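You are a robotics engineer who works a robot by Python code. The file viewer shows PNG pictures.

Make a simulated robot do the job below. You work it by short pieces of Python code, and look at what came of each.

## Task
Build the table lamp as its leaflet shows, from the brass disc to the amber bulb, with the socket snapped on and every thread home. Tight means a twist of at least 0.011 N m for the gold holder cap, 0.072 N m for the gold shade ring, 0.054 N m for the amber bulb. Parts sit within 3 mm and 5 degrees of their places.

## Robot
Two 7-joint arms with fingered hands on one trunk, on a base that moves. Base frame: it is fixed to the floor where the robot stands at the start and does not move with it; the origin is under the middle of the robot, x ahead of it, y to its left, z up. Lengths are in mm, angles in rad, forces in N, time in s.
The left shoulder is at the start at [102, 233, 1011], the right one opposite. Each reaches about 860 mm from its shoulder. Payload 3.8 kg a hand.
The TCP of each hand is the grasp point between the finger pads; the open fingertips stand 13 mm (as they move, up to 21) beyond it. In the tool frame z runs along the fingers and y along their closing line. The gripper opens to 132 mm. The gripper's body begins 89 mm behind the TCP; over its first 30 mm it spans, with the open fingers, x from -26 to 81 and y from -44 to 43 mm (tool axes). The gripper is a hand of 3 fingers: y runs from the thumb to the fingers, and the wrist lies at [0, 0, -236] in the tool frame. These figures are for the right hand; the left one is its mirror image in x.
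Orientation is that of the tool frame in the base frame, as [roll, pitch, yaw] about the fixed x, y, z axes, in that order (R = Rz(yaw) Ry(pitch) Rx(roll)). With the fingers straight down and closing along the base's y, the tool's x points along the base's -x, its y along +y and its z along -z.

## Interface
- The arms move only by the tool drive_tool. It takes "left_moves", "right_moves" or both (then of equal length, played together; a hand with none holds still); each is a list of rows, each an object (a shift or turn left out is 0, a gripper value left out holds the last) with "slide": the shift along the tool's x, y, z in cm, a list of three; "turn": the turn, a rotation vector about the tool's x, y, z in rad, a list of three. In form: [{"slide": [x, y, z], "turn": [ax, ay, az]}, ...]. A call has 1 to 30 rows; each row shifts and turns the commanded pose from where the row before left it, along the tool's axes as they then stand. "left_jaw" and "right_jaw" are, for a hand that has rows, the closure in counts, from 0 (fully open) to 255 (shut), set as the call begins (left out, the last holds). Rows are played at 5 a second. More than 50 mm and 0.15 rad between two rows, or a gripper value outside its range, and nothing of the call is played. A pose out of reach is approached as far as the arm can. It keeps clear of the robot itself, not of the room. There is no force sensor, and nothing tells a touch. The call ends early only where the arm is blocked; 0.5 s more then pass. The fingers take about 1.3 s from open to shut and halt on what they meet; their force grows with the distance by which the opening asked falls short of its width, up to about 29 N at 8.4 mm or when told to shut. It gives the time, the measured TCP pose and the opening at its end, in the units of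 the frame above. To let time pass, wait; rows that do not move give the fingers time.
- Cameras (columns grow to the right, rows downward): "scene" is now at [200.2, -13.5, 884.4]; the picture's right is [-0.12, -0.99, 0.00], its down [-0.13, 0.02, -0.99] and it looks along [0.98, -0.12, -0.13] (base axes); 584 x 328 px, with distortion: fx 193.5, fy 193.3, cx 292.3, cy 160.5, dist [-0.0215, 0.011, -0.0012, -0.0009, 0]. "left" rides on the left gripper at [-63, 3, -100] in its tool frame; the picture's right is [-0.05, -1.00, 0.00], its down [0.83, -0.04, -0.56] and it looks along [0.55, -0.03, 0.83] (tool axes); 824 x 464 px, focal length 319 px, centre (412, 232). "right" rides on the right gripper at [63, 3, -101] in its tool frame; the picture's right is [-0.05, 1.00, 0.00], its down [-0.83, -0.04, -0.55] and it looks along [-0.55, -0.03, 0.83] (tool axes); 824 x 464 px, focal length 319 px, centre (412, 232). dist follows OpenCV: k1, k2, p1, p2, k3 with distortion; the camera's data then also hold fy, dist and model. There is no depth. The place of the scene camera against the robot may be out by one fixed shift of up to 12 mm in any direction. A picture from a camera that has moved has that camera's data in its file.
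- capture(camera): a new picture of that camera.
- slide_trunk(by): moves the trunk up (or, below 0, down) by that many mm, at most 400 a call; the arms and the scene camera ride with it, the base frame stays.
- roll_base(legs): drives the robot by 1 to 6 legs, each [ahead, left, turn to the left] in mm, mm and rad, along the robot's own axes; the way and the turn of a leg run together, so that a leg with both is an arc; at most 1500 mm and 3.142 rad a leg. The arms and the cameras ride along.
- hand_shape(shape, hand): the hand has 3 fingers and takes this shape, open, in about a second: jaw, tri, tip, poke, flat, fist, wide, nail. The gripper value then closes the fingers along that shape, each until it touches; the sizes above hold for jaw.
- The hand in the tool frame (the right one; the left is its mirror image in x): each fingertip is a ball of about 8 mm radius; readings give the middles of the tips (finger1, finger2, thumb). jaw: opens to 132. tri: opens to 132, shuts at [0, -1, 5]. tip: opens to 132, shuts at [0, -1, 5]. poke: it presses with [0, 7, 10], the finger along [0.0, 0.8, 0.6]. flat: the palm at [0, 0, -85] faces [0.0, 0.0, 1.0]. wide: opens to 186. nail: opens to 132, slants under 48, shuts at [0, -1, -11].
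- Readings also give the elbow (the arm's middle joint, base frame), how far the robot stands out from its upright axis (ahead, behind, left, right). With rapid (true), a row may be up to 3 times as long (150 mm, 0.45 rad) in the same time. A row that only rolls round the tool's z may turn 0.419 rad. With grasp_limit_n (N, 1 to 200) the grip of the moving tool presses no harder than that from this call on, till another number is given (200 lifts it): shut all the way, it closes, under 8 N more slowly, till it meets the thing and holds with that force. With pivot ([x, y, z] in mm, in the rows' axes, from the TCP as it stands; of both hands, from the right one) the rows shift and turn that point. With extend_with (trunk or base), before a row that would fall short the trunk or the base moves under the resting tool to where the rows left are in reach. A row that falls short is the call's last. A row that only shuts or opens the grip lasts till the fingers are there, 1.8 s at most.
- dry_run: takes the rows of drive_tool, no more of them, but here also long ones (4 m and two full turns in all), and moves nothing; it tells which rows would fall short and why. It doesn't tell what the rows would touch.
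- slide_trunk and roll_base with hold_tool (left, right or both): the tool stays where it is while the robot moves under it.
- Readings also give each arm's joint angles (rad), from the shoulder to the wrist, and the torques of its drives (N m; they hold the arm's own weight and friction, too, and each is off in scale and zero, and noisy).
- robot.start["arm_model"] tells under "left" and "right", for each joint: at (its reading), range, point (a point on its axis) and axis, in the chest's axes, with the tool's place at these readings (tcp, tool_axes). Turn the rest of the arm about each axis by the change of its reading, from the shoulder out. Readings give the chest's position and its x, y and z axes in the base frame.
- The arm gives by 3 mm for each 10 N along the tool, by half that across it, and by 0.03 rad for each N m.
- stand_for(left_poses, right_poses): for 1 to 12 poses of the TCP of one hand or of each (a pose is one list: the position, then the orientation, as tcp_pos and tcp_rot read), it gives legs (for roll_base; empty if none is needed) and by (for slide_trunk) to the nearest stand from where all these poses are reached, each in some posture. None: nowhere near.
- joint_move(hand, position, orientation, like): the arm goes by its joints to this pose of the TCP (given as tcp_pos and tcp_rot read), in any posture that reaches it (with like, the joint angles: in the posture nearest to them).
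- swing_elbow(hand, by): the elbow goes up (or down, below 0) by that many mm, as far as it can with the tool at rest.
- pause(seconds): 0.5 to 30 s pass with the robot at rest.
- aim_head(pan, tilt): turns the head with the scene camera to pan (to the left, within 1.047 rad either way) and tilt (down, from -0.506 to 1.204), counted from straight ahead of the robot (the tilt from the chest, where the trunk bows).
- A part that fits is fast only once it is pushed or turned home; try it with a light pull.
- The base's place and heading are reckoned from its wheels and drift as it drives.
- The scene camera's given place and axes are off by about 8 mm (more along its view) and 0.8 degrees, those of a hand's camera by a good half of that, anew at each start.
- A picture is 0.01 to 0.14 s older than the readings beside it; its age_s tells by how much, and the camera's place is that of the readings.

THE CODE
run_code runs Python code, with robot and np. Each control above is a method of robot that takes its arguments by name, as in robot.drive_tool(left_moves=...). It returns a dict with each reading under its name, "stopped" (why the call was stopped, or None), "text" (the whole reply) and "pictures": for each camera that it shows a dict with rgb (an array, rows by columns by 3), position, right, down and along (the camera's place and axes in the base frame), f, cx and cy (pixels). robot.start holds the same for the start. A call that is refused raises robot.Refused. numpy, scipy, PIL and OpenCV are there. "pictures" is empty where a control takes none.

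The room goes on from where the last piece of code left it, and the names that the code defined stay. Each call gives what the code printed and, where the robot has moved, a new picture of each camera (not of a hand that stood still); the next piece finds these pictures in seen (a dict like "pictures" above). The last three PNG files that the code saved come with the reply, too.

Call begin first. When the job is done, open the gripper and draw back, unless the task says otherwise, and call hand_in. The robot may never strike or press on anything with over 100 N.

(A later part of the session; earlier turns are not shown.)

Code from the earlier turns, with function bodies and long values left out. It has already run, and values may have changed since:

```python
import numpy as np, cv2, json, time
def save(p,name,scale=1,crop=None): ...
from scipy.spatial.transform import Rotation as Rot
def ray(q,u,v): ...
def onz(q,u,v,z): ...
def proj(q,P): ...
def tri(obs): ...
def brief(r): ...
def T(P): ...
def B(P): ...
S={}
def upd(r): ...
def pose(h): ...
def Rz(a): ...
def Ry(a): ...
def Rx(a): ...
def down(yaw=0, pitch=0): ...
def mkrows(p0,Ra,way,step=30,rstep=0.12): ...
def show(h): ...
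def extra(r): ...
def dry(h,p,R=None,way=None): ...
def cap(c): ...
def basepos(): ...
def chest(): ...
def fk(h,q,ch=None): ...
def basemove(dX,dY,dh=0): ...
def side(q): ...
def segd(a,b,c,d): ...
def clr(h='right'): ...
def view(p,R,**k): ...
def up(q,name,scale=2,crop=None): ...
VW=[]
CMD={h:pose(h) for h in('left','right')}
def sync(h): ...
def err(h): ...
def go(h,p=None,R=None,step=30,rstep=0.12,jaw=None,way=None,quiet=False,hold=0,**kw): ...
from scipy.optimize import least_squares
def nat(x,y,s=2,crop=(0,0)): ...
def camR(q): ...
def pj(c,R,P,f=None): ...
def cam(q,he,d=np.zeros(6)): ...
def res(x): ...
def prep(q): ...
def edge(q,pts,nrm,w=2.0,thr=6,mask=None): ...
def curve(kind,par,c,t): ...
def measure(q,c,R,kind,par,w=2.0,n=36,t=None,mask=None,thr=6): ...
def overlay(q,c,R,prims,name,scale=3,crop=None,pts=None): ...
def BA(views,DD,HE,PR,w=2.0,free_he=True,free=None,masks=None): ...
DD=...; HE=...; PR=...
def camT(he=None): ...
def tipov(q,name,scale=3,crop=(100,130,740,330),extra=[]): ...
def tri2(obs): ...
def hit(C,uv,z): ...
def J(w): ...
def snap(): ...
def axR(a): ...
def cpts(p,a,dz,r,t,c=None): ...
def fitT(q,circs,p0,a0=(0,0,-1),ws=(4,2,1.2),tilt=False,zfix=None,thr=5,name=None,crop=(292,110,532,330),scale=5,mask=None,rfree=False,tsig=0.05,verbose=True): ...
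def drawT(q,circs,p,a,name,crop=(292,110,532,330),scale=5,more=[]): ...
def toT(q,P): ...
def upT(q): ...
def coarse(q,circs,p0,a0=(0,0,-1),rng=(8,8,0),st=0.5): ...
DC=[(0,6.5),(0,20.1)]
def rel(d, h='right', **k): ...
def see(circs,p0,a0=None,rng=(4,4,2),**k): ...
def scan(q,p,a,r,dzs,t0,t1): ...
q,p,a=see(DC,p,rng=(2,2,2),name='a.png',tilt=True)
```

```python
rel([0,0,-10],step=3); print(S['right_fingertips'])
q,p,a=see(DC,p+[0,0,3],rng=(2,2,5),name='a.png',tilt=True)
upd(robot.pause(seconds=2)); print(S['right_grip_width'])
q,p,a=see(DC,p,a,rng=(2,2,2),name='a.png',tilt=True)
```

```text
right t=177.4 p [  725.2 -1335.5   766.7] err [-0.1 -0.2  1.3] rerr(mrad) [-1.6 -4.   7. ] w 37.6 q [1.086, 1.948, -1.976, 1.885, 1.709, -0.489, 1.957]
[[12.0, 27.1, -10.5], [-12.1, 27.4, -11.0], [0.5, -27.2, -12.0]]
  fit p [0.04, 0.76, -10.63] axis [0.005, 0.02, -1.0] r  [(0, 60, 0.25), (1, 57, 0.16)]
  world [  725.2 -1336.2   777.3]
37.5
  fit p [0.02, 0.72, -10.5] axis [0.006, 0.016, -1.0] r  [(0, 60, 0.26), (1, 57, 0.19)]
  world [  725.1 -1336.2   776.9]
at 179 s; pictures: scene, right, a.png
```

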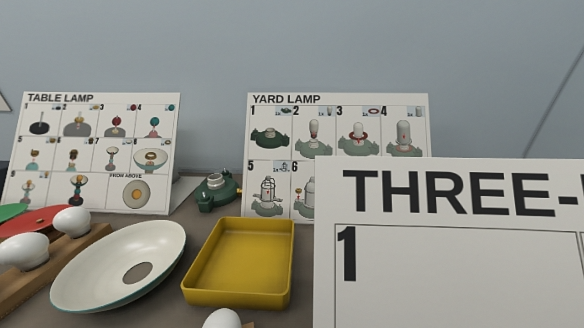

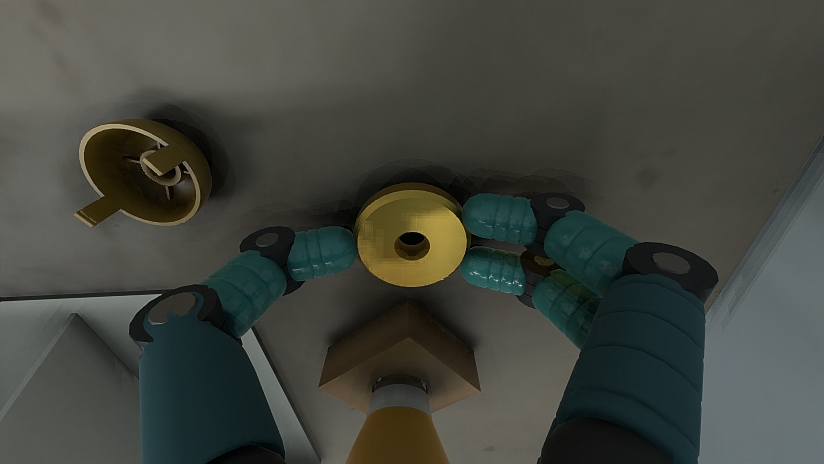

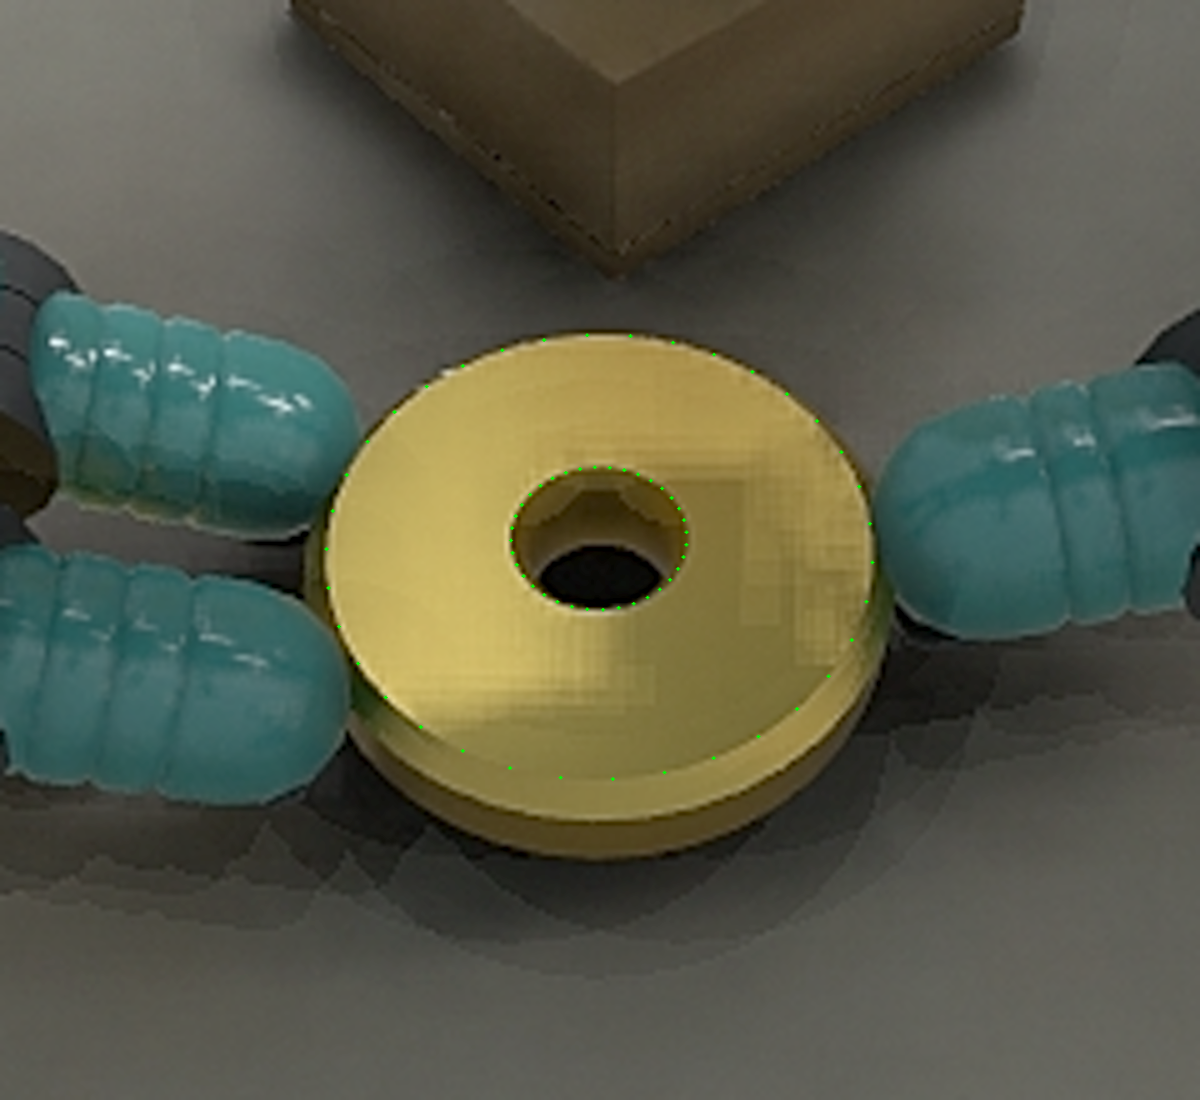

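```python
pd,ad=p,a
ROD=np.array([903.1,-1208.6,901.8])
go('right',[726,-1336,800],step=6)
go('right',[820,-1310,815],step=10);clr()
go('right',[830,-1290,925],step=10);clr()
q,p,a=see(DC,pd,ad,rng=(1,1,1),tilt=True)
go('right',[ROD[0]-36,ROD[1]+0.7,912],step=8);clr()
q,pd,ad=see(DC,pd,ad,rng=(1,1,1),tilt=True)
RC=[(0,3.2),(0,4.6,100,260)]
drawT(q,DC,pd,ad,'a.png',(292,150,532,420),4,more=[(RC,toT(q,ROD),upT(q))]);
print(toT(q,ROD))
```

```text
right t=181.0 p [  725.2 -1336.9   800.5] err [-0.8 -0.9  0.5] rerr(mrad) [-1.6 -4.   7. ] w 12.6 q [1.112, 2.044, -1.92, 1.936, 1.74, -0.585, 1.908]
right t=183.4 p [  818.2 -1311.    816.2] err [-1.8 -1.   1.2] rerr(mrad) [-0.4 -0.   7. ] w 0.0 q [1.185, 1.874, -1.778, 1.712, 1.847, -0.791, 1.89]
   elbow [  603.6 -1351.9  1254.9] wrist [  818.5 -1309.6  1051.4] leaflet d: upper 224 fore 148 hand 174 chest [ 332.2 -864.9 1175.2]
right t=186.2 p [  830.3 -1288.8   924.7] err [ 0.3  1.2 -0.3] rerr(mrad) [-0.6 -4.   6. ] w 0.0 q [1.306, 2.026, -1.576, 1.81, 1.855, -1.114, 1.936]
   elbow [  565.4 -1359.8  1284.9] wrist [  828.  -1288.   1161.2] leaflet d: upper 246 fore 202 hand 177 chest [ 331.9 -865.  1175.2]
  fit p [0.37, 0.91, -9.44] axis [0.013, -0.005, -1.0] r  [(0, 15, 0.58), (1, 19, 0.47)]
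  world [  830.7 -1289.7   934.1]
right t=189.0 p [  864.9 -1208.7   913.6] err [-2.2 -0.8  1.6] rerr(mrad) [-0.6 -2.   6. ] w 0.0 q [1.332, 1.831, -1.499, 1.81, 1.773, -1.164, 2.171]
   elbow [  620.7 -1340.2  1261.6] wrist [  863.8 -1206.8  1149.9] leaflet d: upper 224 fore 198 hand 210 chest [ 332.  -865.  1175.2]
  fit p [0.54, -0.04, -9.51] axis [-0.021, 0.031, -0.999] r  [(0, 21, 0.56), (1, 18, 0.59)]
  world [  865.4 -1208.7   923.1]
[38.2  0.1 11.9]
at 189 s; pictures: scene, right, a.png
```

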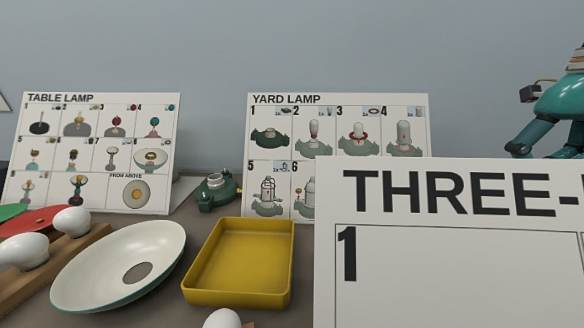

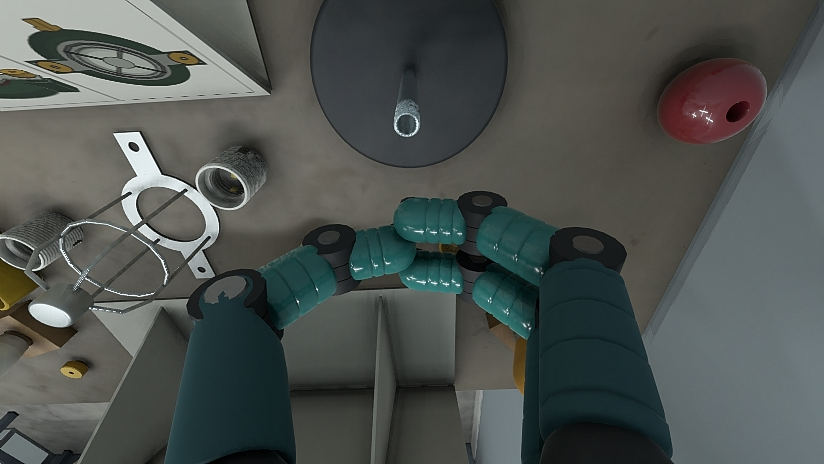

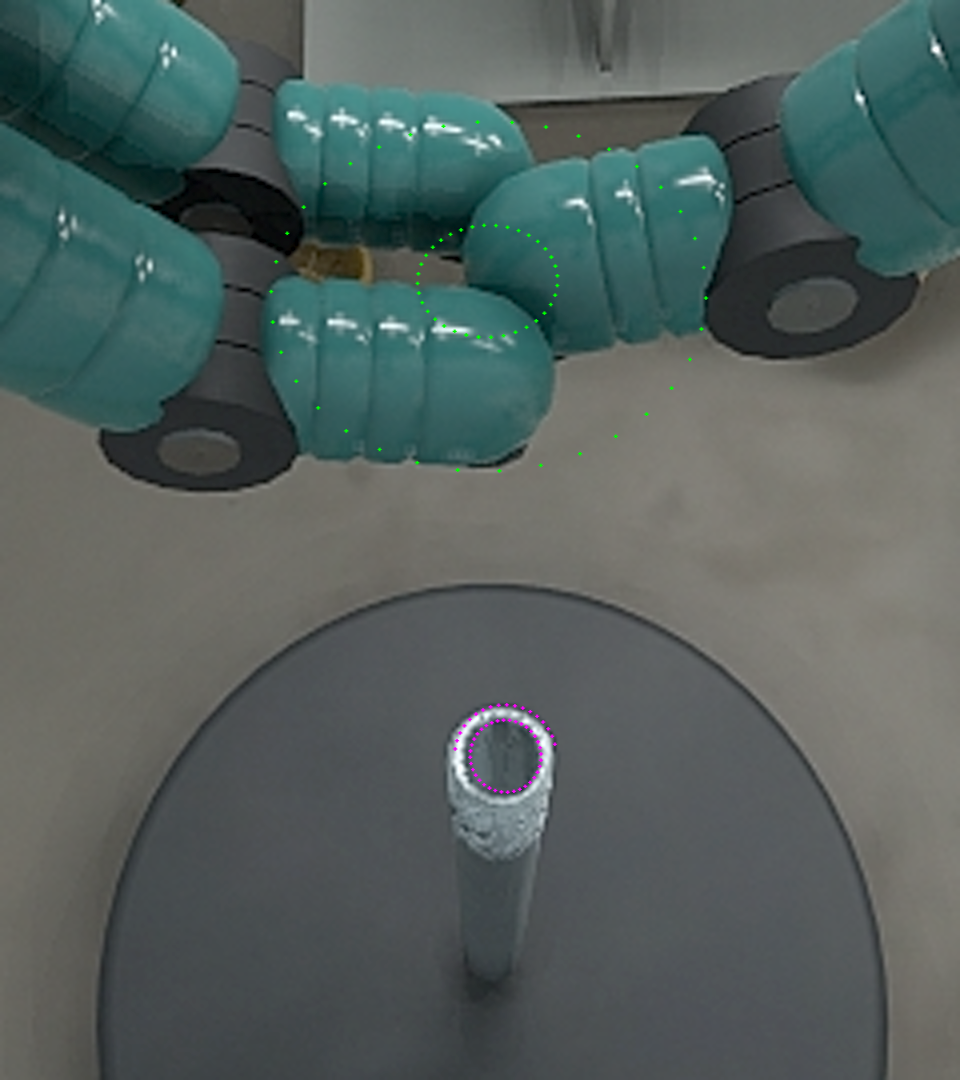

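```python
go('right',[780,-1330,930],step=15,jaw=J(49),grasp_limit_n=200)
go('right',[750,-1335,870],step=10)
q=snap(); up(q,'a.png')
```

```text
right t=191.6 p [  778.5 -1330.3   930.8] err [-1.5 -0.3  0.8] rerr(mrad) [-0.6 -4.   6. ] w 49.6 q [1.218, 2.199, -1.595, 1.892, 1.909, -1.04, 1.801]
right t=193.5 p [  748.9 -1334.8   869. ] err [-1.1  0.2 -1. ] rerr(mrad) [-0.6 -2.   6. ] w 49.6 q [1.126, 2.162, -1.723, 1.95, 1.847, -0.808, 1.829]
at 193 s; pictures: scene, right, a.png
```

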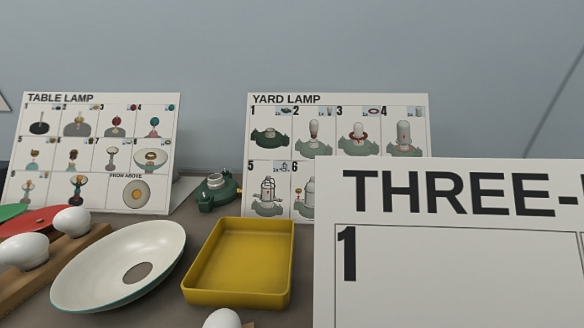

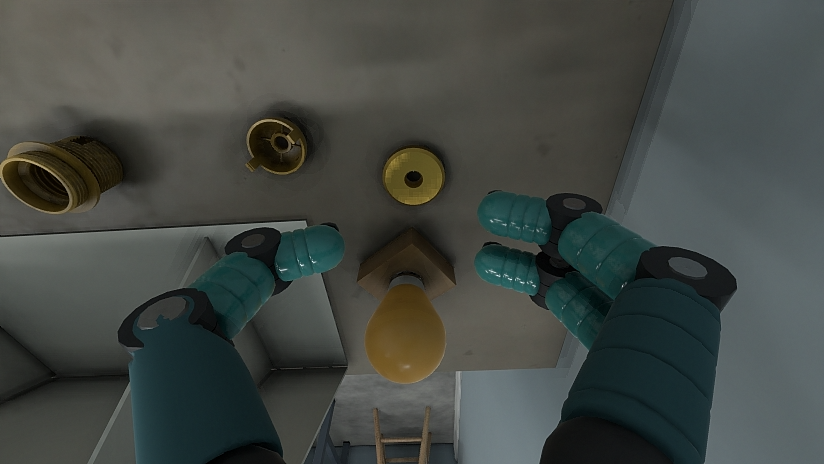

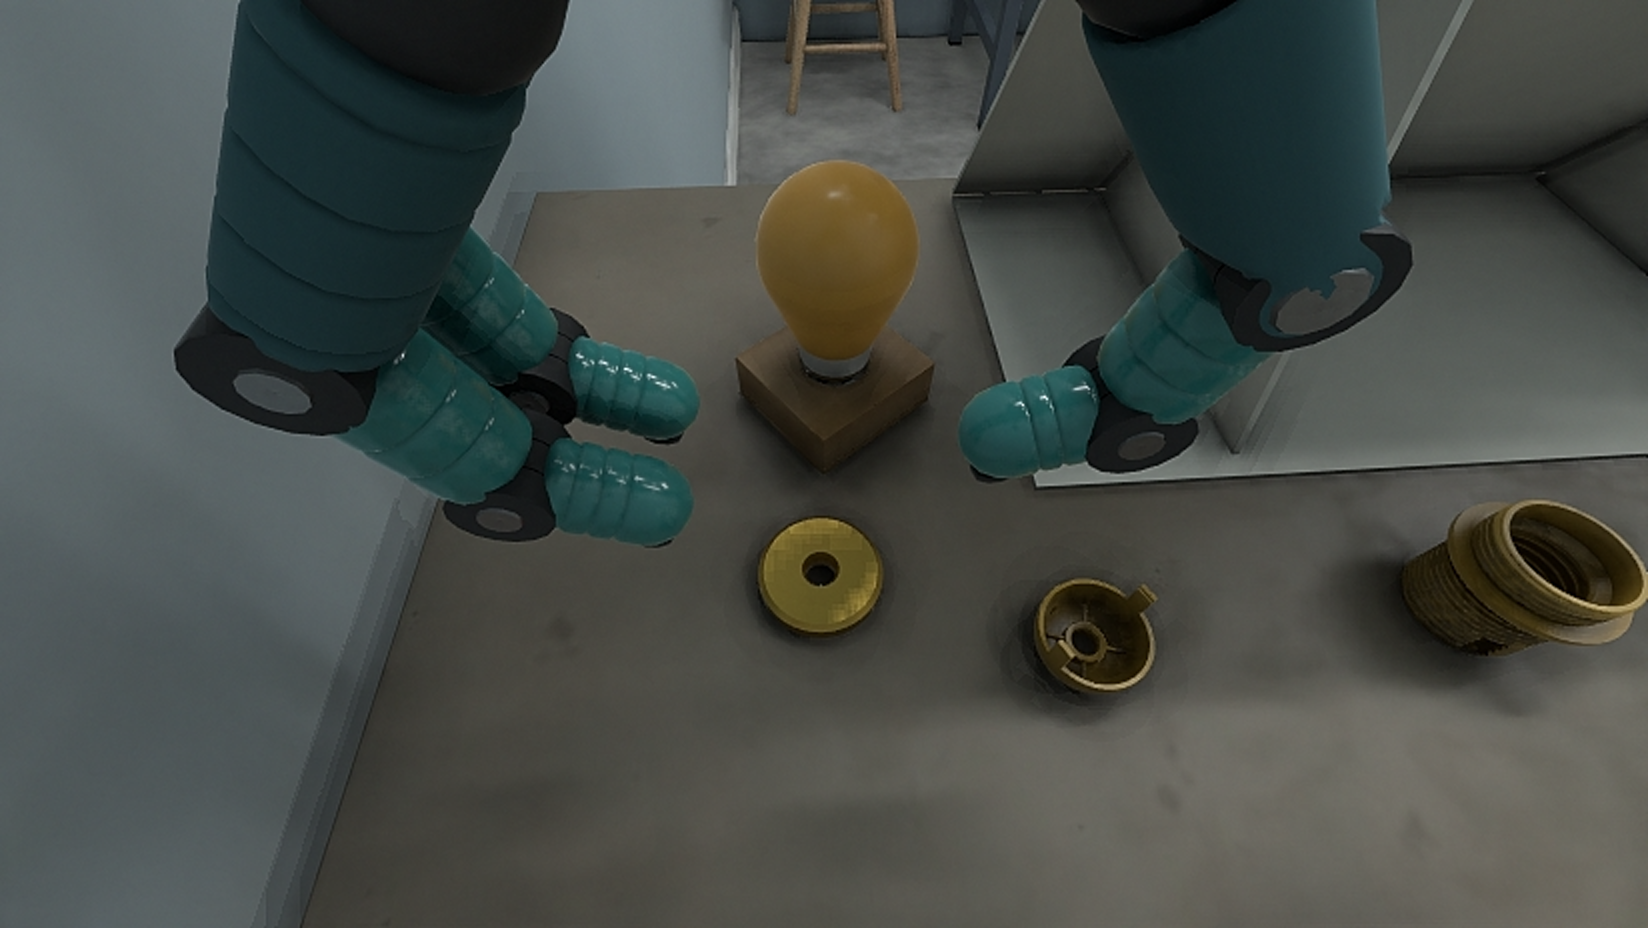

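```python
DISC=hit(cam(q,HE),(413.5,179),767.7); print(DISC)
Rg=down(-np.pi)@Rx(-0.025)
go('right',[DISC[0],DISC[1]+1,790],Rg,step=8)
q,p,a=see(DC,[0,1,22],rng=(5,5,3))
rel([p[0],p[1]-0.8,p[2]-4],step=3)
q,p,a=see(DC,[0,1,4],rng=(3,3,2))
rel([p[0],p[1]-0.8,p[2]+8.5],step=3)
q,p,a=see(DC,[0,1,-8.5],rng=(3,3,2))
rel([0,0,p[2]+13],step=1.5)
q,p,a=see(DC,[0,1,-10],rng=(3,3,2)); print(S['right_fingertips'])
go('right',jaw=255,grasp_limit_n=6); upd(robot.pause(seconds=1)); print(S['right_fingertips'],S['right_grip_width'])
q,p,a=see(DC,p,rng=(2,2,2),name='a.png',tilt=True)
```

```text
[  725.4 -1335.8   767.7]
right t=196.0 p [  723.6 -1334.8   789.4] err [-1.8 -0.1 -0.6] rerr(mrad) [ 5.4 -1.   7. ] w 49.6 q [0.995, 2.012, -1.831, 1.937, 1.689, -0.552, 1.976]
  fit p [1.12, -0.75, 21.61] axis [0.001, 0.02, -1.0] r  [(0, 60, 0.17), (1, 57, 0.23)]
  world [  724.7 -1334.5   767.8]
right t=197.6 p [  725.7 -1332.8   772.9] err [-0.8  0.8  0.5] rerr(mrad) [5.4 0.  7. ] w 49.6 q [0.974, 1.962, -1.841, 1.911, 1.663, -0.517, 2.011]
  fit p [-0.22, 2.09, 4.25] axis [0.0, 0.02, -1.0] r  [(0, 60, 0.22), (1, 58, 0.19)]
  world [  725.5 -1335.    768.7]
right t=198.9 p [  726.1 -1334.1   758.4] err [-0.2  1.2 -1.3] rerr(mrad) [5.4 0.  8. ] w 49.5 q [0.955, 1.923, -1.852, 1.885, 1.655, -0.483, 2.023]
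  fit p [-0.22, 1.65, -9.38] axis [-0.0, 0.02, -1.0] r  [(0, 58, 0.23), (1, 59, 0.17)]
  world [  725.9 -1335.6   767.8]
right t=199.6 p [  724.4 -1334.    758.2] err [-1.9  1.3  2.2] rerr(mrad) [ 8.4 -4.   9. ] w 49.4 q [0.953, 1.922, -1.852, 1.88, 1.66, -0.48, 2.018]
  fit p [-0.26, 1.6, -9.88] axis [0.004, 0.017, -1.0] r  [(0, 60, 0.2), (1, 58, 0.19)]
  world [  724.1 -1335.4   768.1]
[[12.5, 31.9, -9.3], [-12.1, 32.0, -9.2], [-0.2, -33.2, -11.5]]
right t=200.3 p [  725.4 -1335.3   757.7] err [-0.9  0.1  1.7] rerr(mrad) [ 6.4 -4.   7. ] w 38.5 q [0.953, 1.92, -1.854, 1.88, 1.656, -0.48, 2.019]
[[12.0, 26.5, -11.4], [-12.0, 25.7, -11.4], [0.1, -27.6, -12.0]] 37.2
  fit p [-0.31, 0.84, -10.95] axis [0.004, 0.019, -1.0] r  [(0, 60, 0.23), (1, 56, 0.19)]
  world [  724.9 -1335.9   768.4]
at 201 s; pictures: scene, right, a.png
```

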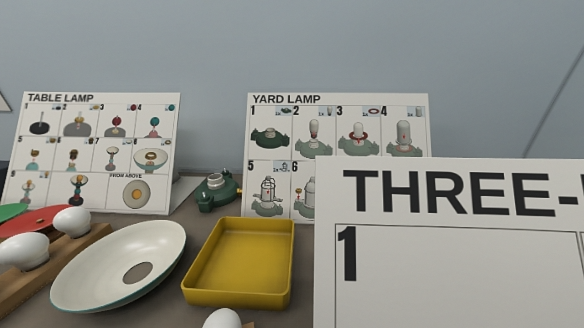

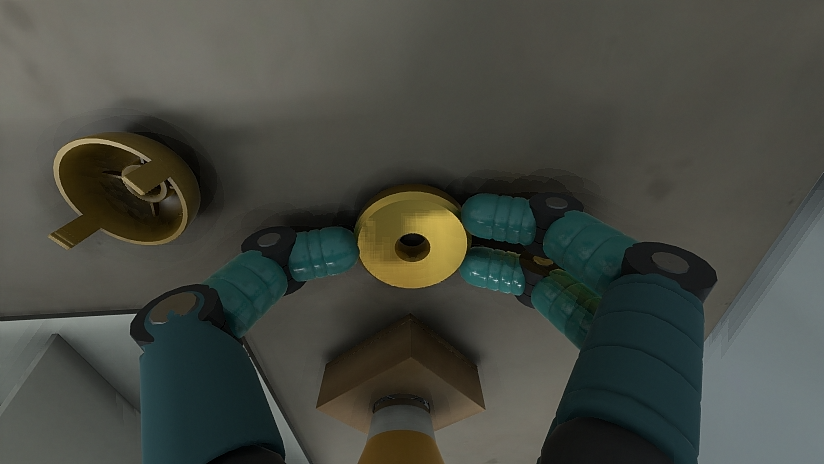

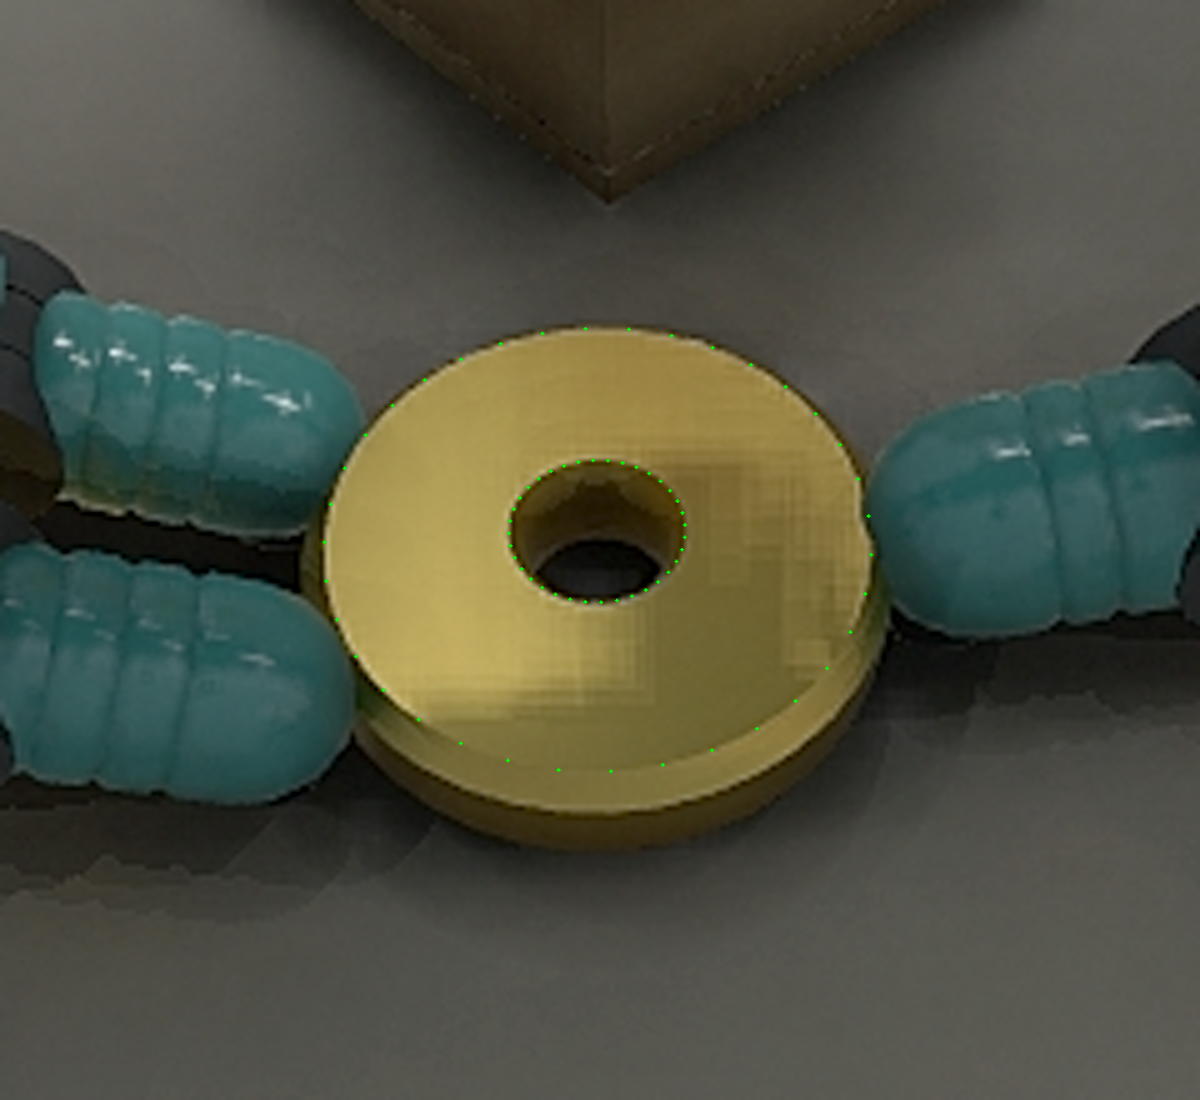

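```python
def chk(circs,rng=(1,1,2),**k):
    global p,a,q
    q=snap(); p=coarse(q,circs,p,a,rng); p,a=fitT(q,circs,p,a,ws=(2,1.2),tilt=True,verbose=False,**k)
    print('  t=%.1f w=%.1f z=%.1f'%(S['time_s'],S['right_grip_width'],pose('right')[0][2]),np.round(p,2).tolist(),np.round(a,3).tolist(),S['right_fingertips'])
for i in range(3):
    rel([0,0,-2],step=1,quiet=True); chk(DC)
for i in range(3):
    upd(robot.pause(seconds=2)); chk(DC)
chk(DC,name='a.png')
```

```text
t=202.0 w=36.4 z=758.5 [-0.23, 0.79, -10.6] [-0.002, 0.011, -1.0] [[12.0, 26.5, -11.4], [-12.0, 25.7, -11.4], [0.1, -27.6, -12.0]]
  t=202.8 w=36.4 z=761.3 [-0.21, 0.78, -10.58] [-0.002, 0.007, -1.0] [[12.0, 26.5, -11.4], [-12.0, 25.7, -11.4], [0.1, -27.6, -12.0]]
  t=203.4 w=36.4 z=761.1 [-0.22, 0.78, -10.58] [-0.002, 0.008, -1.0] [[12.0, 26.5, -11.4], [-12.0, 25.7, -11.4], [0.1, -27.6, -12.0]]
  t=205.4 w=36.4 z=761.0 [-0.23, 0.78, -10.56] [-0.002, 0.008, -1.0] [[12.0, 26.5, -11.4], [-12.0, 25.7, -11.4], [0.1, -27.6, -12.0]]
  t=207.4 w=36.4 z=761.0 [-0.24, 0.78, -10.55] [-0.002, 0.008, -1.0] [[12.0, 26.5, -11.4], [-12.0, 25.7, -11.4], [0.1, -27.6, -12.0]]
  t=209.4 w=36.4 z=761.0 [-0.24, 0.78, -10.54] [-0.001, 0.008, -1.0] [[12.0, 26.5, -11.4], [-12.0, 25.7, -11.4], [0.1, -27.6, -12.0]]
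  t=209.4 w=36.4 z=761.0 [-0.25, 0.78, -10.53] [-0.002, 0.008, -1.0] [[12.0, 26.5, -11.4], [-12.0, 25.7, -11.4], [0.1, -27.6, -12.0]]
at 209 s; pictures: scene, right, a.png
```

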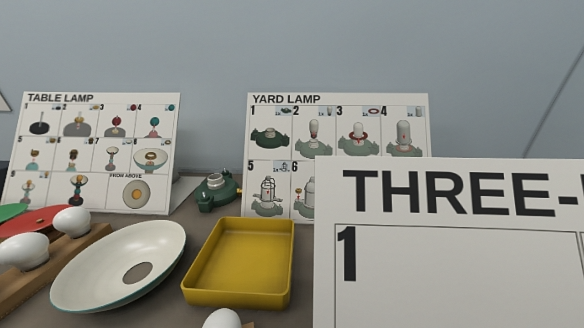

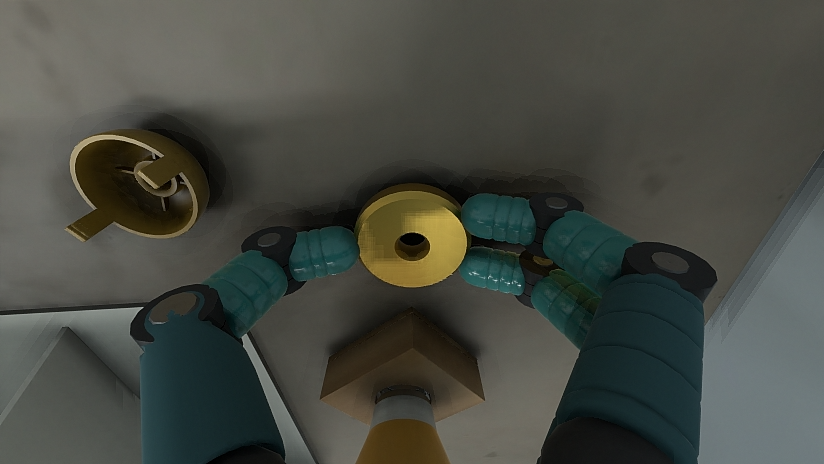

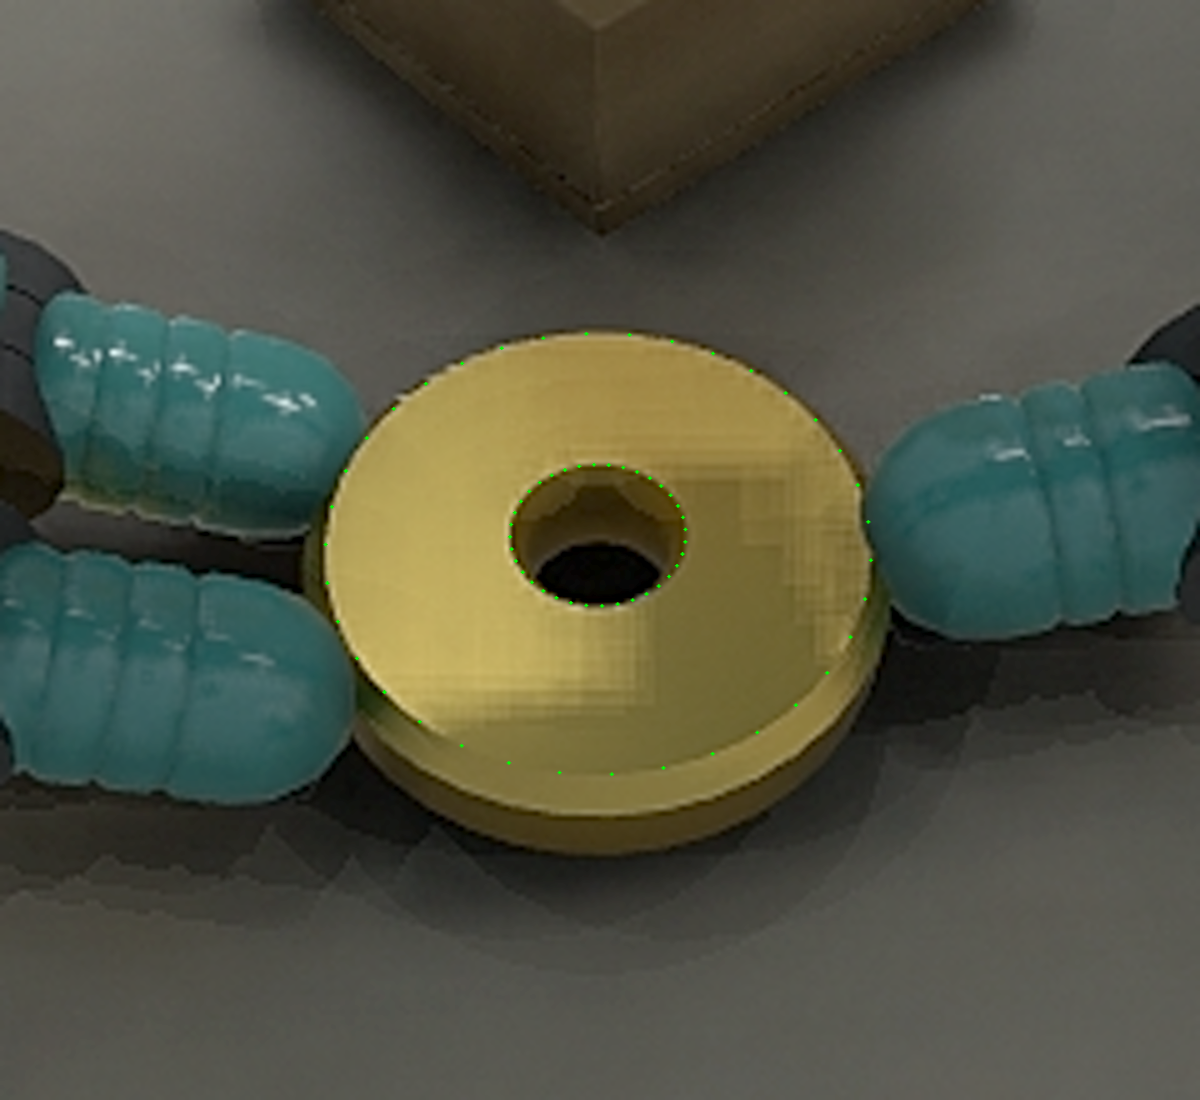

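```python
def sgo(p1,R1=None,v=6,rv=0.06,h='right',**k):
    p0,Ra=CMD[h]; p1=np.array(p1,float); R1=Ra if R1 is None else R1
    w=Rot.from_matrix(Ra.T@R1).as_rotvec()
    n=int(np.clip(np.ceil(1.57*max(np.linalg.norm(p1-p0)/v,np.linalg.norm(w)/rv))+1,3,30))
    s=(1-np.cos(np.pi*np.arange(1,n+1)/n))/2
    return go(h,way=[(p0+(p1-p0)*x,Ra@Rot.from_rotvec(w*x).as_matrix()) for x in s],step=49,rstep=0.149,**k)
def carry(pts,circs,v=6,tol=0.8,**k):
    z0=p[2];w0=S['right_grip_width']
    for P in pts:
        sgo(P,v=v,quiet=True,**k)
        if S['right_grip_width']<w0-3: print('LOST?',S['right_grip_width']); return False
        chk(circs)
        if abs(p[2]-z0)>tol: print('creep'); return False
    return True
P=CMD['right'][0]
ok=carry([P+[0,0,6],P+[0,0,0],[770,-1325,765],[815,-1305,765],[815,-1305,775],[815,-1305,765]],DC)
```

```text
t=210.5 w=36.4 z=768.0 [-0.21, 0.77, -10.59] [-0.003, 0.007, -1.0] [[12.0, 26.5, -11.4], [-12.0, 25.7, -11.4], [0.1, -27.6, -12.0]]
  t=211.3 w=36.4 z=762.5 [-0.2, 0.78, -10.59] [-0.002, 0.008, -1.0] [[12.0, 26.5, -11.4], [-12.0, 25.7, -11.4], [0.1, -27.6, -12.0]]
  t=214.3 w=36.4 z=765.1 [-0.2, 0.76, -10.54] [0.001, 0.005, -1.0] [[12.0, 26.5, -11.4], [-12.0, 25.7, -11.4], [0.1, -27.6, -12.0]]
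  t=217.4 w=36.4 z=765.1 [-0.2, 0.75, -10.46] [0.003, 0.004, -1.0] [[12.0, 26.5, -11.4], [-12.0, 25.7, -11.4], [0.1, -27.6, -12.0]]
  t=218.5 w=36.4 z=774.5 [-0.19, 0.75, -10.45] [0.003, 0.004, -1.0] [[12.0, 26.5, -11.4], [-12.0, 25.7, -11.4], [0.1, -27.6, -12.0]]
  t=219.6 w=36.4 z=762.8 [-0.18, 0.75, -10.47] [0.003, 0.004, -1.0] [[12.0, 26.5, -11.4], [-12.0, 25.7, -11.4], [0.1, -27.6, -12.0]]
at 220 s; pictures: scene, right
```

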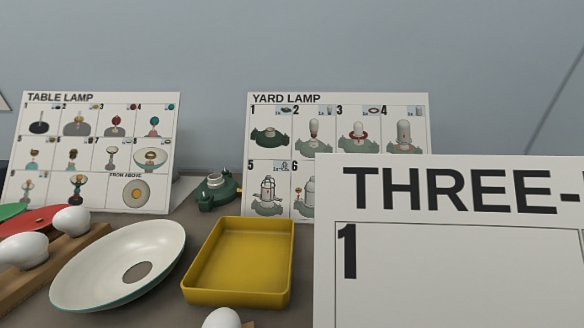

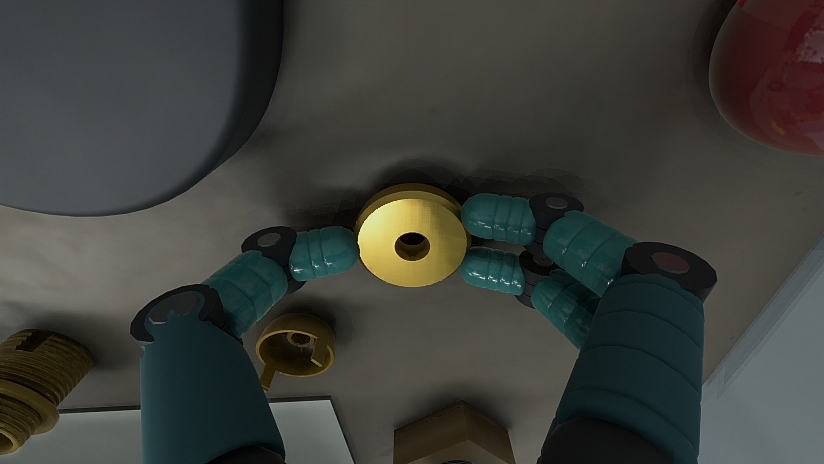

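```python
ok=carry([[815,-1305,790],[820,-1300,830],[825,-1295,875],[830,-1290,915],[ROD[0]-35,ROD[1]+0.7,912]],DC,v=6)
pd,ad=p,a
if ok:
    RC=[(0,3.4),(0,4.7,110,250)]
    pr=coarse(q,RC,toT(q,ROD),upT(q),(4,4,0)); print(toT(q,ROD))
    pr,ar=fitT(q,RC,pr,upT(q),ws=(1.5,1.2),zfix=pr[2],rfree=True)
    drawT(q,DC,pd,ad,'a.png',(292,150,532,420),4,more=[(RC,pr,upT(q))]);
```

```text
t=221.6 w=36.4 z=789.5 [-0.21, 0.75, -10.37] [0.006, 0.004, -1.0] [[12.0, 26.5, -11.4], [-12.0, 25.7, -11.4], [0.1, -27.6, -12.0]]
  t=224.2 w=35.8 z=829.9 [-0.13, 1.57, -10.1] [-0.008, 0.041, -0.999] [[12.5, 26.8, -10.3], [-12.2, 27.2, -10.1], [0.4, -27.2, -11.9]]
  t=227.2 w=35.9 z=873.7 [-0.19, 1.04, -9.92] [0.023, 0.02, -1.0] [[12.0, 25.5, -11.2], [-12.0, 26.3, -10.1], [0.4, -27.2, -11.9]]
  t=229.7 w=35.9 z=914.6 [-0.25, 1.04, -9.82] [0.027, 0.017, -0.999] [[12.0, 25.5, -11.2], [-12.0, 26.3, -10.1], [0.4, -27.2, -11.9]]
  t=234.9 w=36.1 z=913.4 [-0.09, 0.74, -10.21] [0.001, 0.007, -1.0] [[11.6, 26.1, -11.1], [-12.0, 26.0, -10.1], [0.3, -27.8, -11.3]]
[36.9  0.8 11.7]
  fit p [36.86, 0.95, 11.69] axis [0.002, 0.02, -1.0] r [3.55, 4.46] [(0, 60, 0.26), (1, 25, 0.28)]
at 235 s; pictures: scene, right, a.png
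```

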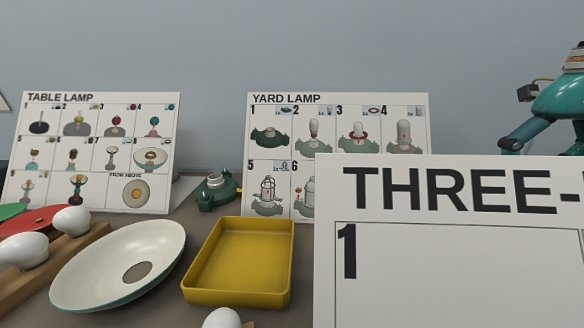

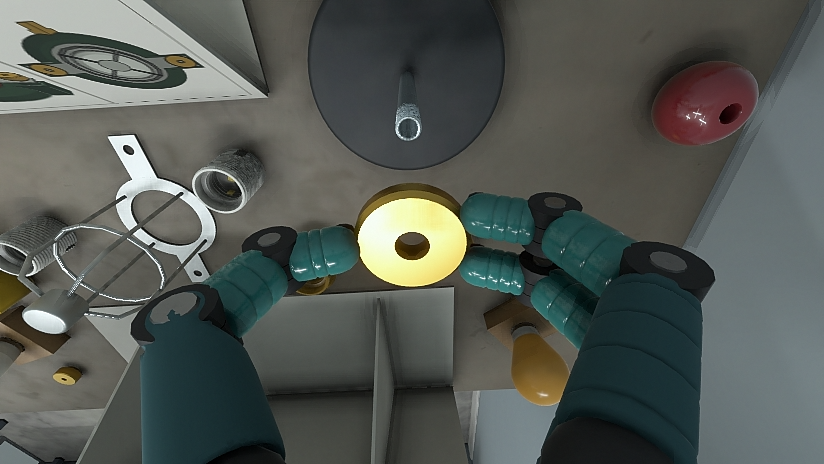

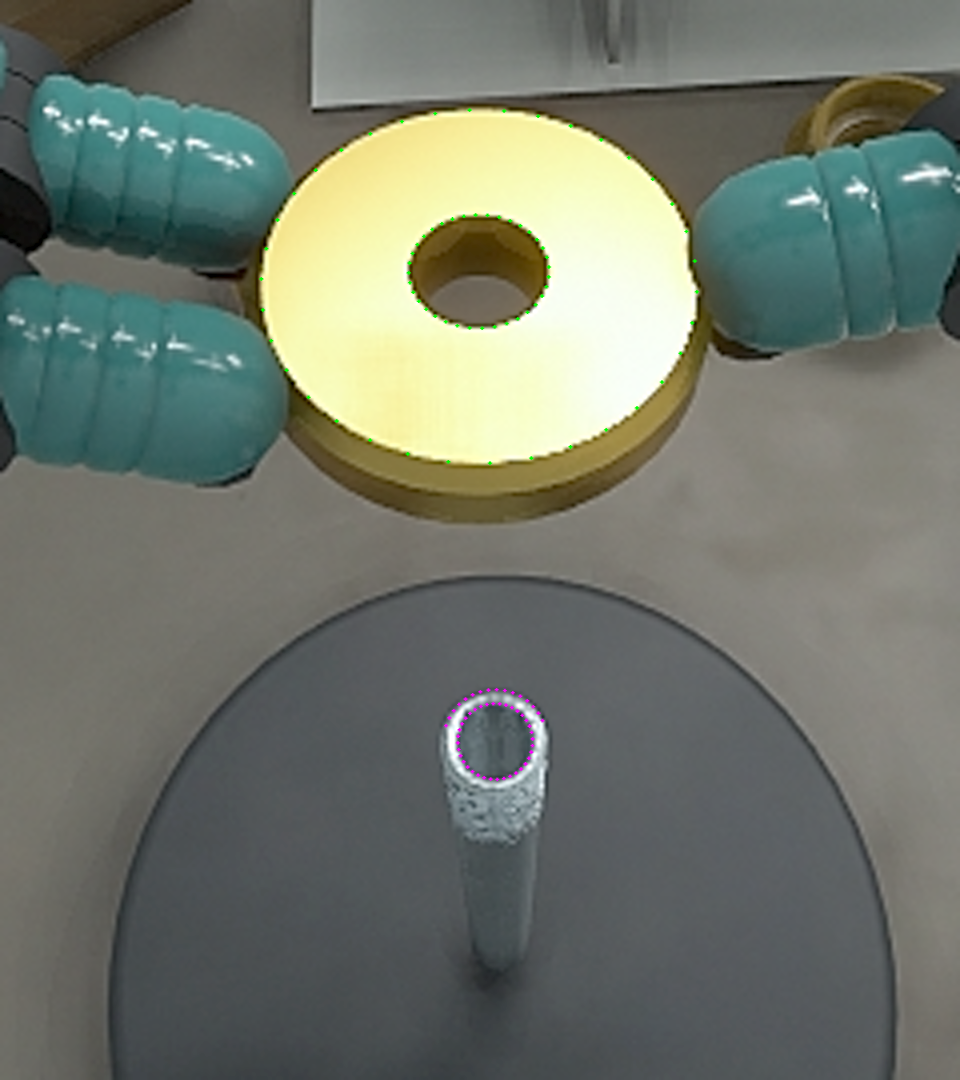

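```python
def localize(q,keys,mask=None,ws=(4,2.5,1.5,1.2),sig=(1,1,1,3,3,3)):
    d=np.zeros(6); mk=HM2 if mask is None else mask
    for w in ws:
        c,R=cam(q,HE,d); ms=[]
        for k in keys:
            m=measure(q,c,R,*PR[k],w=w,n=72 if PR[k][1][3]>30 else (36 if PR[k][1][3]>10 else 20),mask=mk,thr=5)
            if m is not None: ms.append((k,*m))
        def f(d):
            c,R=cam(q,HE,d)
            return np.concatenate([np.sum((pj(c,R,curve(PR[k][0],np.array(PR[k][1]),c,t))-e)*nr,1)/0.5 for k,t,e,nr in ms]+[d/sig])
        s=least_squares(f,d,loss='soft_l1'); d=s.x
    j=0;st=[]
    for k,t,e,nr in ms: st.append((k,len(t),round(float(np.sqrt(np.mean(s.fun[j:j+len(t)]**2))*.5),2)));j+=len(t)
    print('  loc',d,st)
    q['lp']=q['tp']+d[:3]; q['lR']=Rot.from_rotvec(d[3:]/1000).as_matrix()@q['tR']; q['d']=d
    return d
def toL(q,P): return q['lR'].T@(np.array(P)-q['lp'])
HM2=np.zeros((464,824),np.uint8); cv2.fillPoly(HM2,[np.array([[350,178],[600,178],[725,260],[705,464],[135,464],[120,300],[240,218],[350,215]])],1)
# base rim silhouette from the survey views
PR['base']=['c',[ROD[0],ROD[1],780,65.5]]
for w in (2.5,1.5):
    ms=[(i,measure(VW[i],*cam(VW[i],HE,DD[i]),*PR['base'],w=w,n=72)) for i in (1,2,3,4,5,6,7)]
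    s=least_squares(lambda x:np.concatenate([np.sum((pj(*cam(VW[i],HE,DD[i]),curve('c',x,None,m[0]))-m[1])*m[2],1)/.4 for i,m in ms if m is not None]),PR['base'][1],loss='soft_l1'); PR['base'][1]=list(s.x)
print(np.round(PR['base'][1],2).tolist(),np.sqrt(np.mean(s.fun**2))*.4)
KEYS=['base','red','red_h','ws_i','cage']
localize(q,KEYS); print(toL(q,ROD),pr); bias=pr-toL(q,ROD)
tgt=CMD['right'][0]+CMD['right'][1]@(pr-(pd+np.array([0,0,8+3.5])))
sgo(tgt,v=5); chk(DC); pd,ad=p,a
localize(q,KEYS); pr=toL(q,ROD)+bias; print('rod in tool',np.round(pr,2).tolist())
drawT(q,DC,pd,ad,'a.png',(332,170,492,380),6,more=[([(0,3.55),(0,4.5)],pr,upT(q))]);
```

```text
[903.34, -1208.53, 781.44, 65.68] 0.49935186664762893
  loc [ 0.5  0.2 -0.9  0.9  0.5 -0.5] [('base', 52, 0.23), ('red', 30, 0.46), ('red_h', 17, 0.48), ('ws_i', 36, 0.17), ('cage', 20, 0.22)]
[36.3  1.  10.8] [36.9  0.9 11.7]
right t=237.9 p [  903.  -1206.5   902.9] err [-2.   1.9  1.3] rerr(mrad) [-0.6  1.   7. ] w 36.1 q [1.36, 1.696, -1.546, 1.632, 1.77, -1.185, 2.128]
  t=237.9 w=36.1 z=902.9 [-0.11, 0.7, -10.14] [0.002, 0.001, -1.0] [[11.6, 26.1, -11.1], [-12.0, 26.0, -10.1], [0.3, -27.8, -11.3]]
  loc [-0.1 -1.3 -0.8  0.7 -0.3 -1.4] [('base', 45, 0.35), ('red', 33, 0.56), ('red_h', 20, 0.33), ('ws_i', 13, 0.26), ('cage', 20, 0.25)]
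rod in tool [0.66, 0.73, 1.26]
at 238 s; pictures: scene, right, a.png
```

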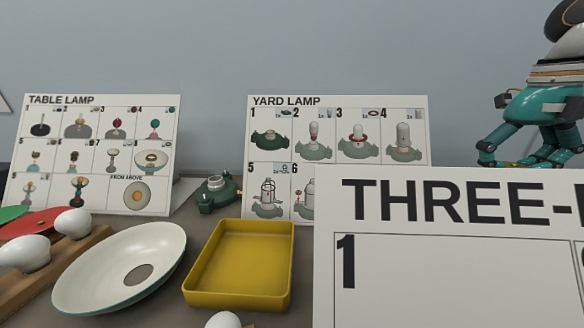

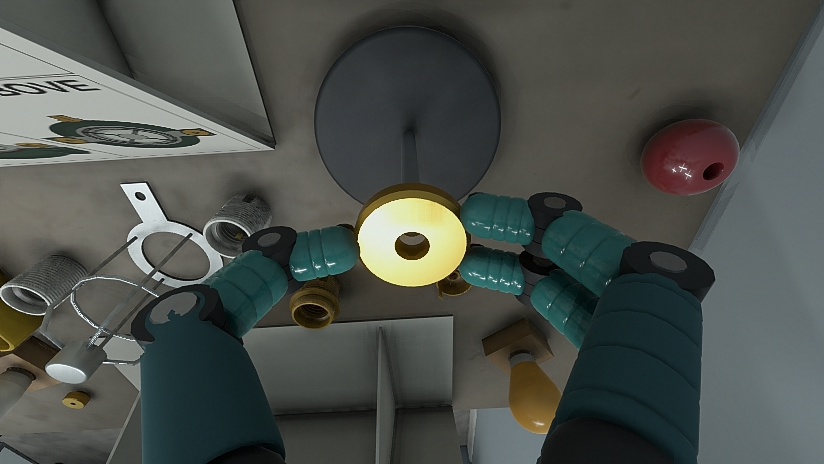

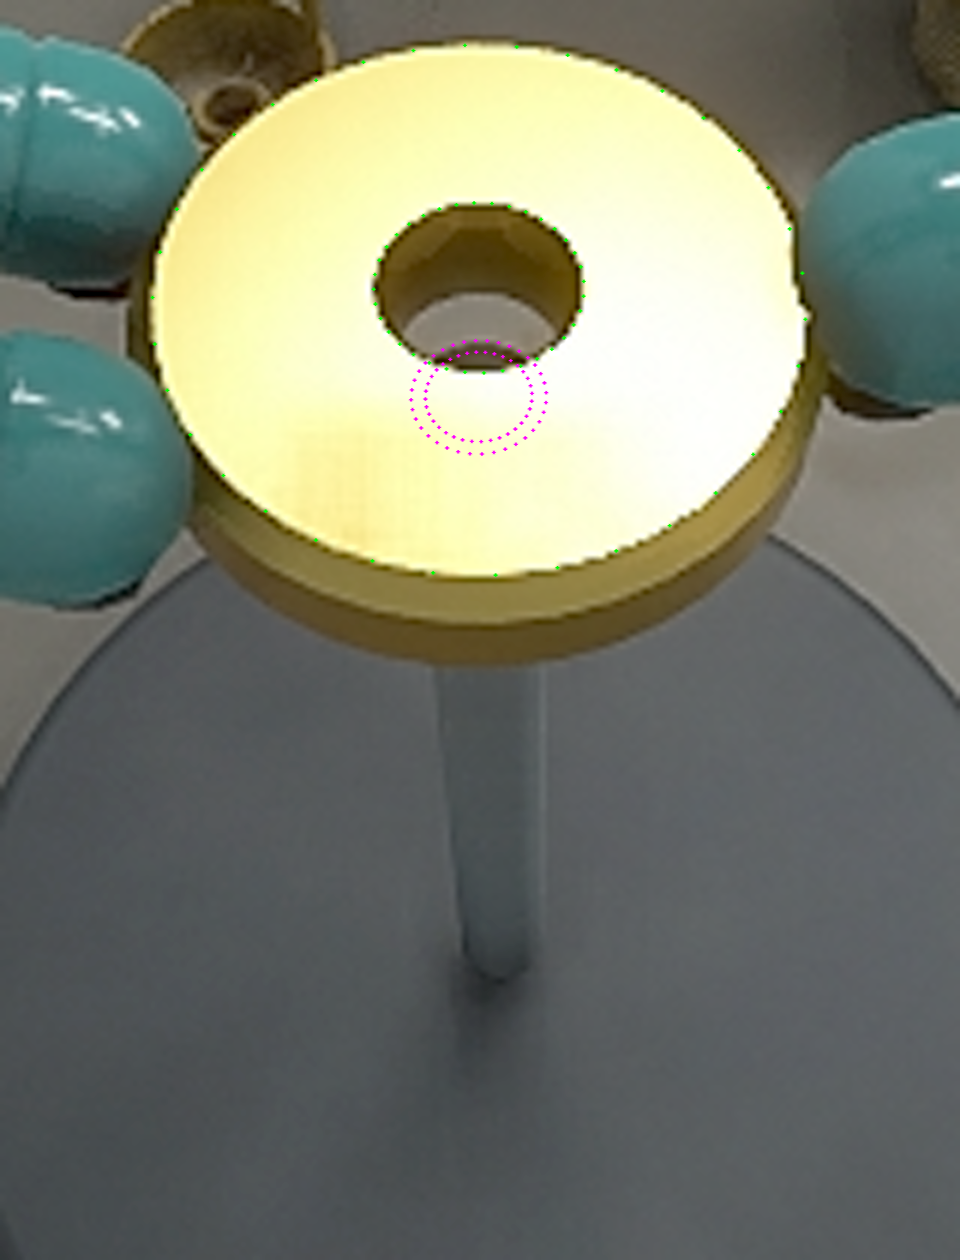

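```python
def vert(dz,step=1.5,dxy=(0,0),**k):  # world-vertical move plus a tool xy shift
    return go('right',CMD['right'][0]+[0,0,dz]+CMD['right'][1]@np.array([dxy[0],dxy[1],0]),step=step,**k)
vert(-6,1,(0.6,0)); chk(DC,name='a.png')
if abs(p[2]-pd[2])<1:
    vert(-10,1.5); chk(DC,name='b.png')
```

```text
right t=239.5 p [  903.6 -1207.8   896.5] err [-2.1  0.6  0.9] rerr(mrad) [-0.6  1.   7. ] w 36.1 q [1.349, 1.682, -1.548, 1.62, 1.768, -1.173, 2.124]
  t=239.5 w=36.1 z=896.5 [-0.25, 0.75, -10.18] [0.046, 0.003, -0.999] [[11.6, 26.1, -11.1], [-12.0, 26.0, -10.1], [0.1, -27.2, -12.1]]
right t=241.2 p [  903.6 -1207.1   886.1] err [-2.1  1.3  0.5] rerr(mrad) [-0.6 -1.   7. ] w 36.0 q [1.33, 1.672, -1.553, 1.614, 1.763, -1.148, 2.126]
  t=241.2 w=36.0 z=886.1 [-3.28, 0.77, -6.12] [0.106, -0.016, -0.994] [[11.8, 25.1, -10.9], [-12.0, 26.0, -10.1], [0.1, -27.2, -12.1]]
at 241 s; pictures: scene, right, a.png, b.png
```

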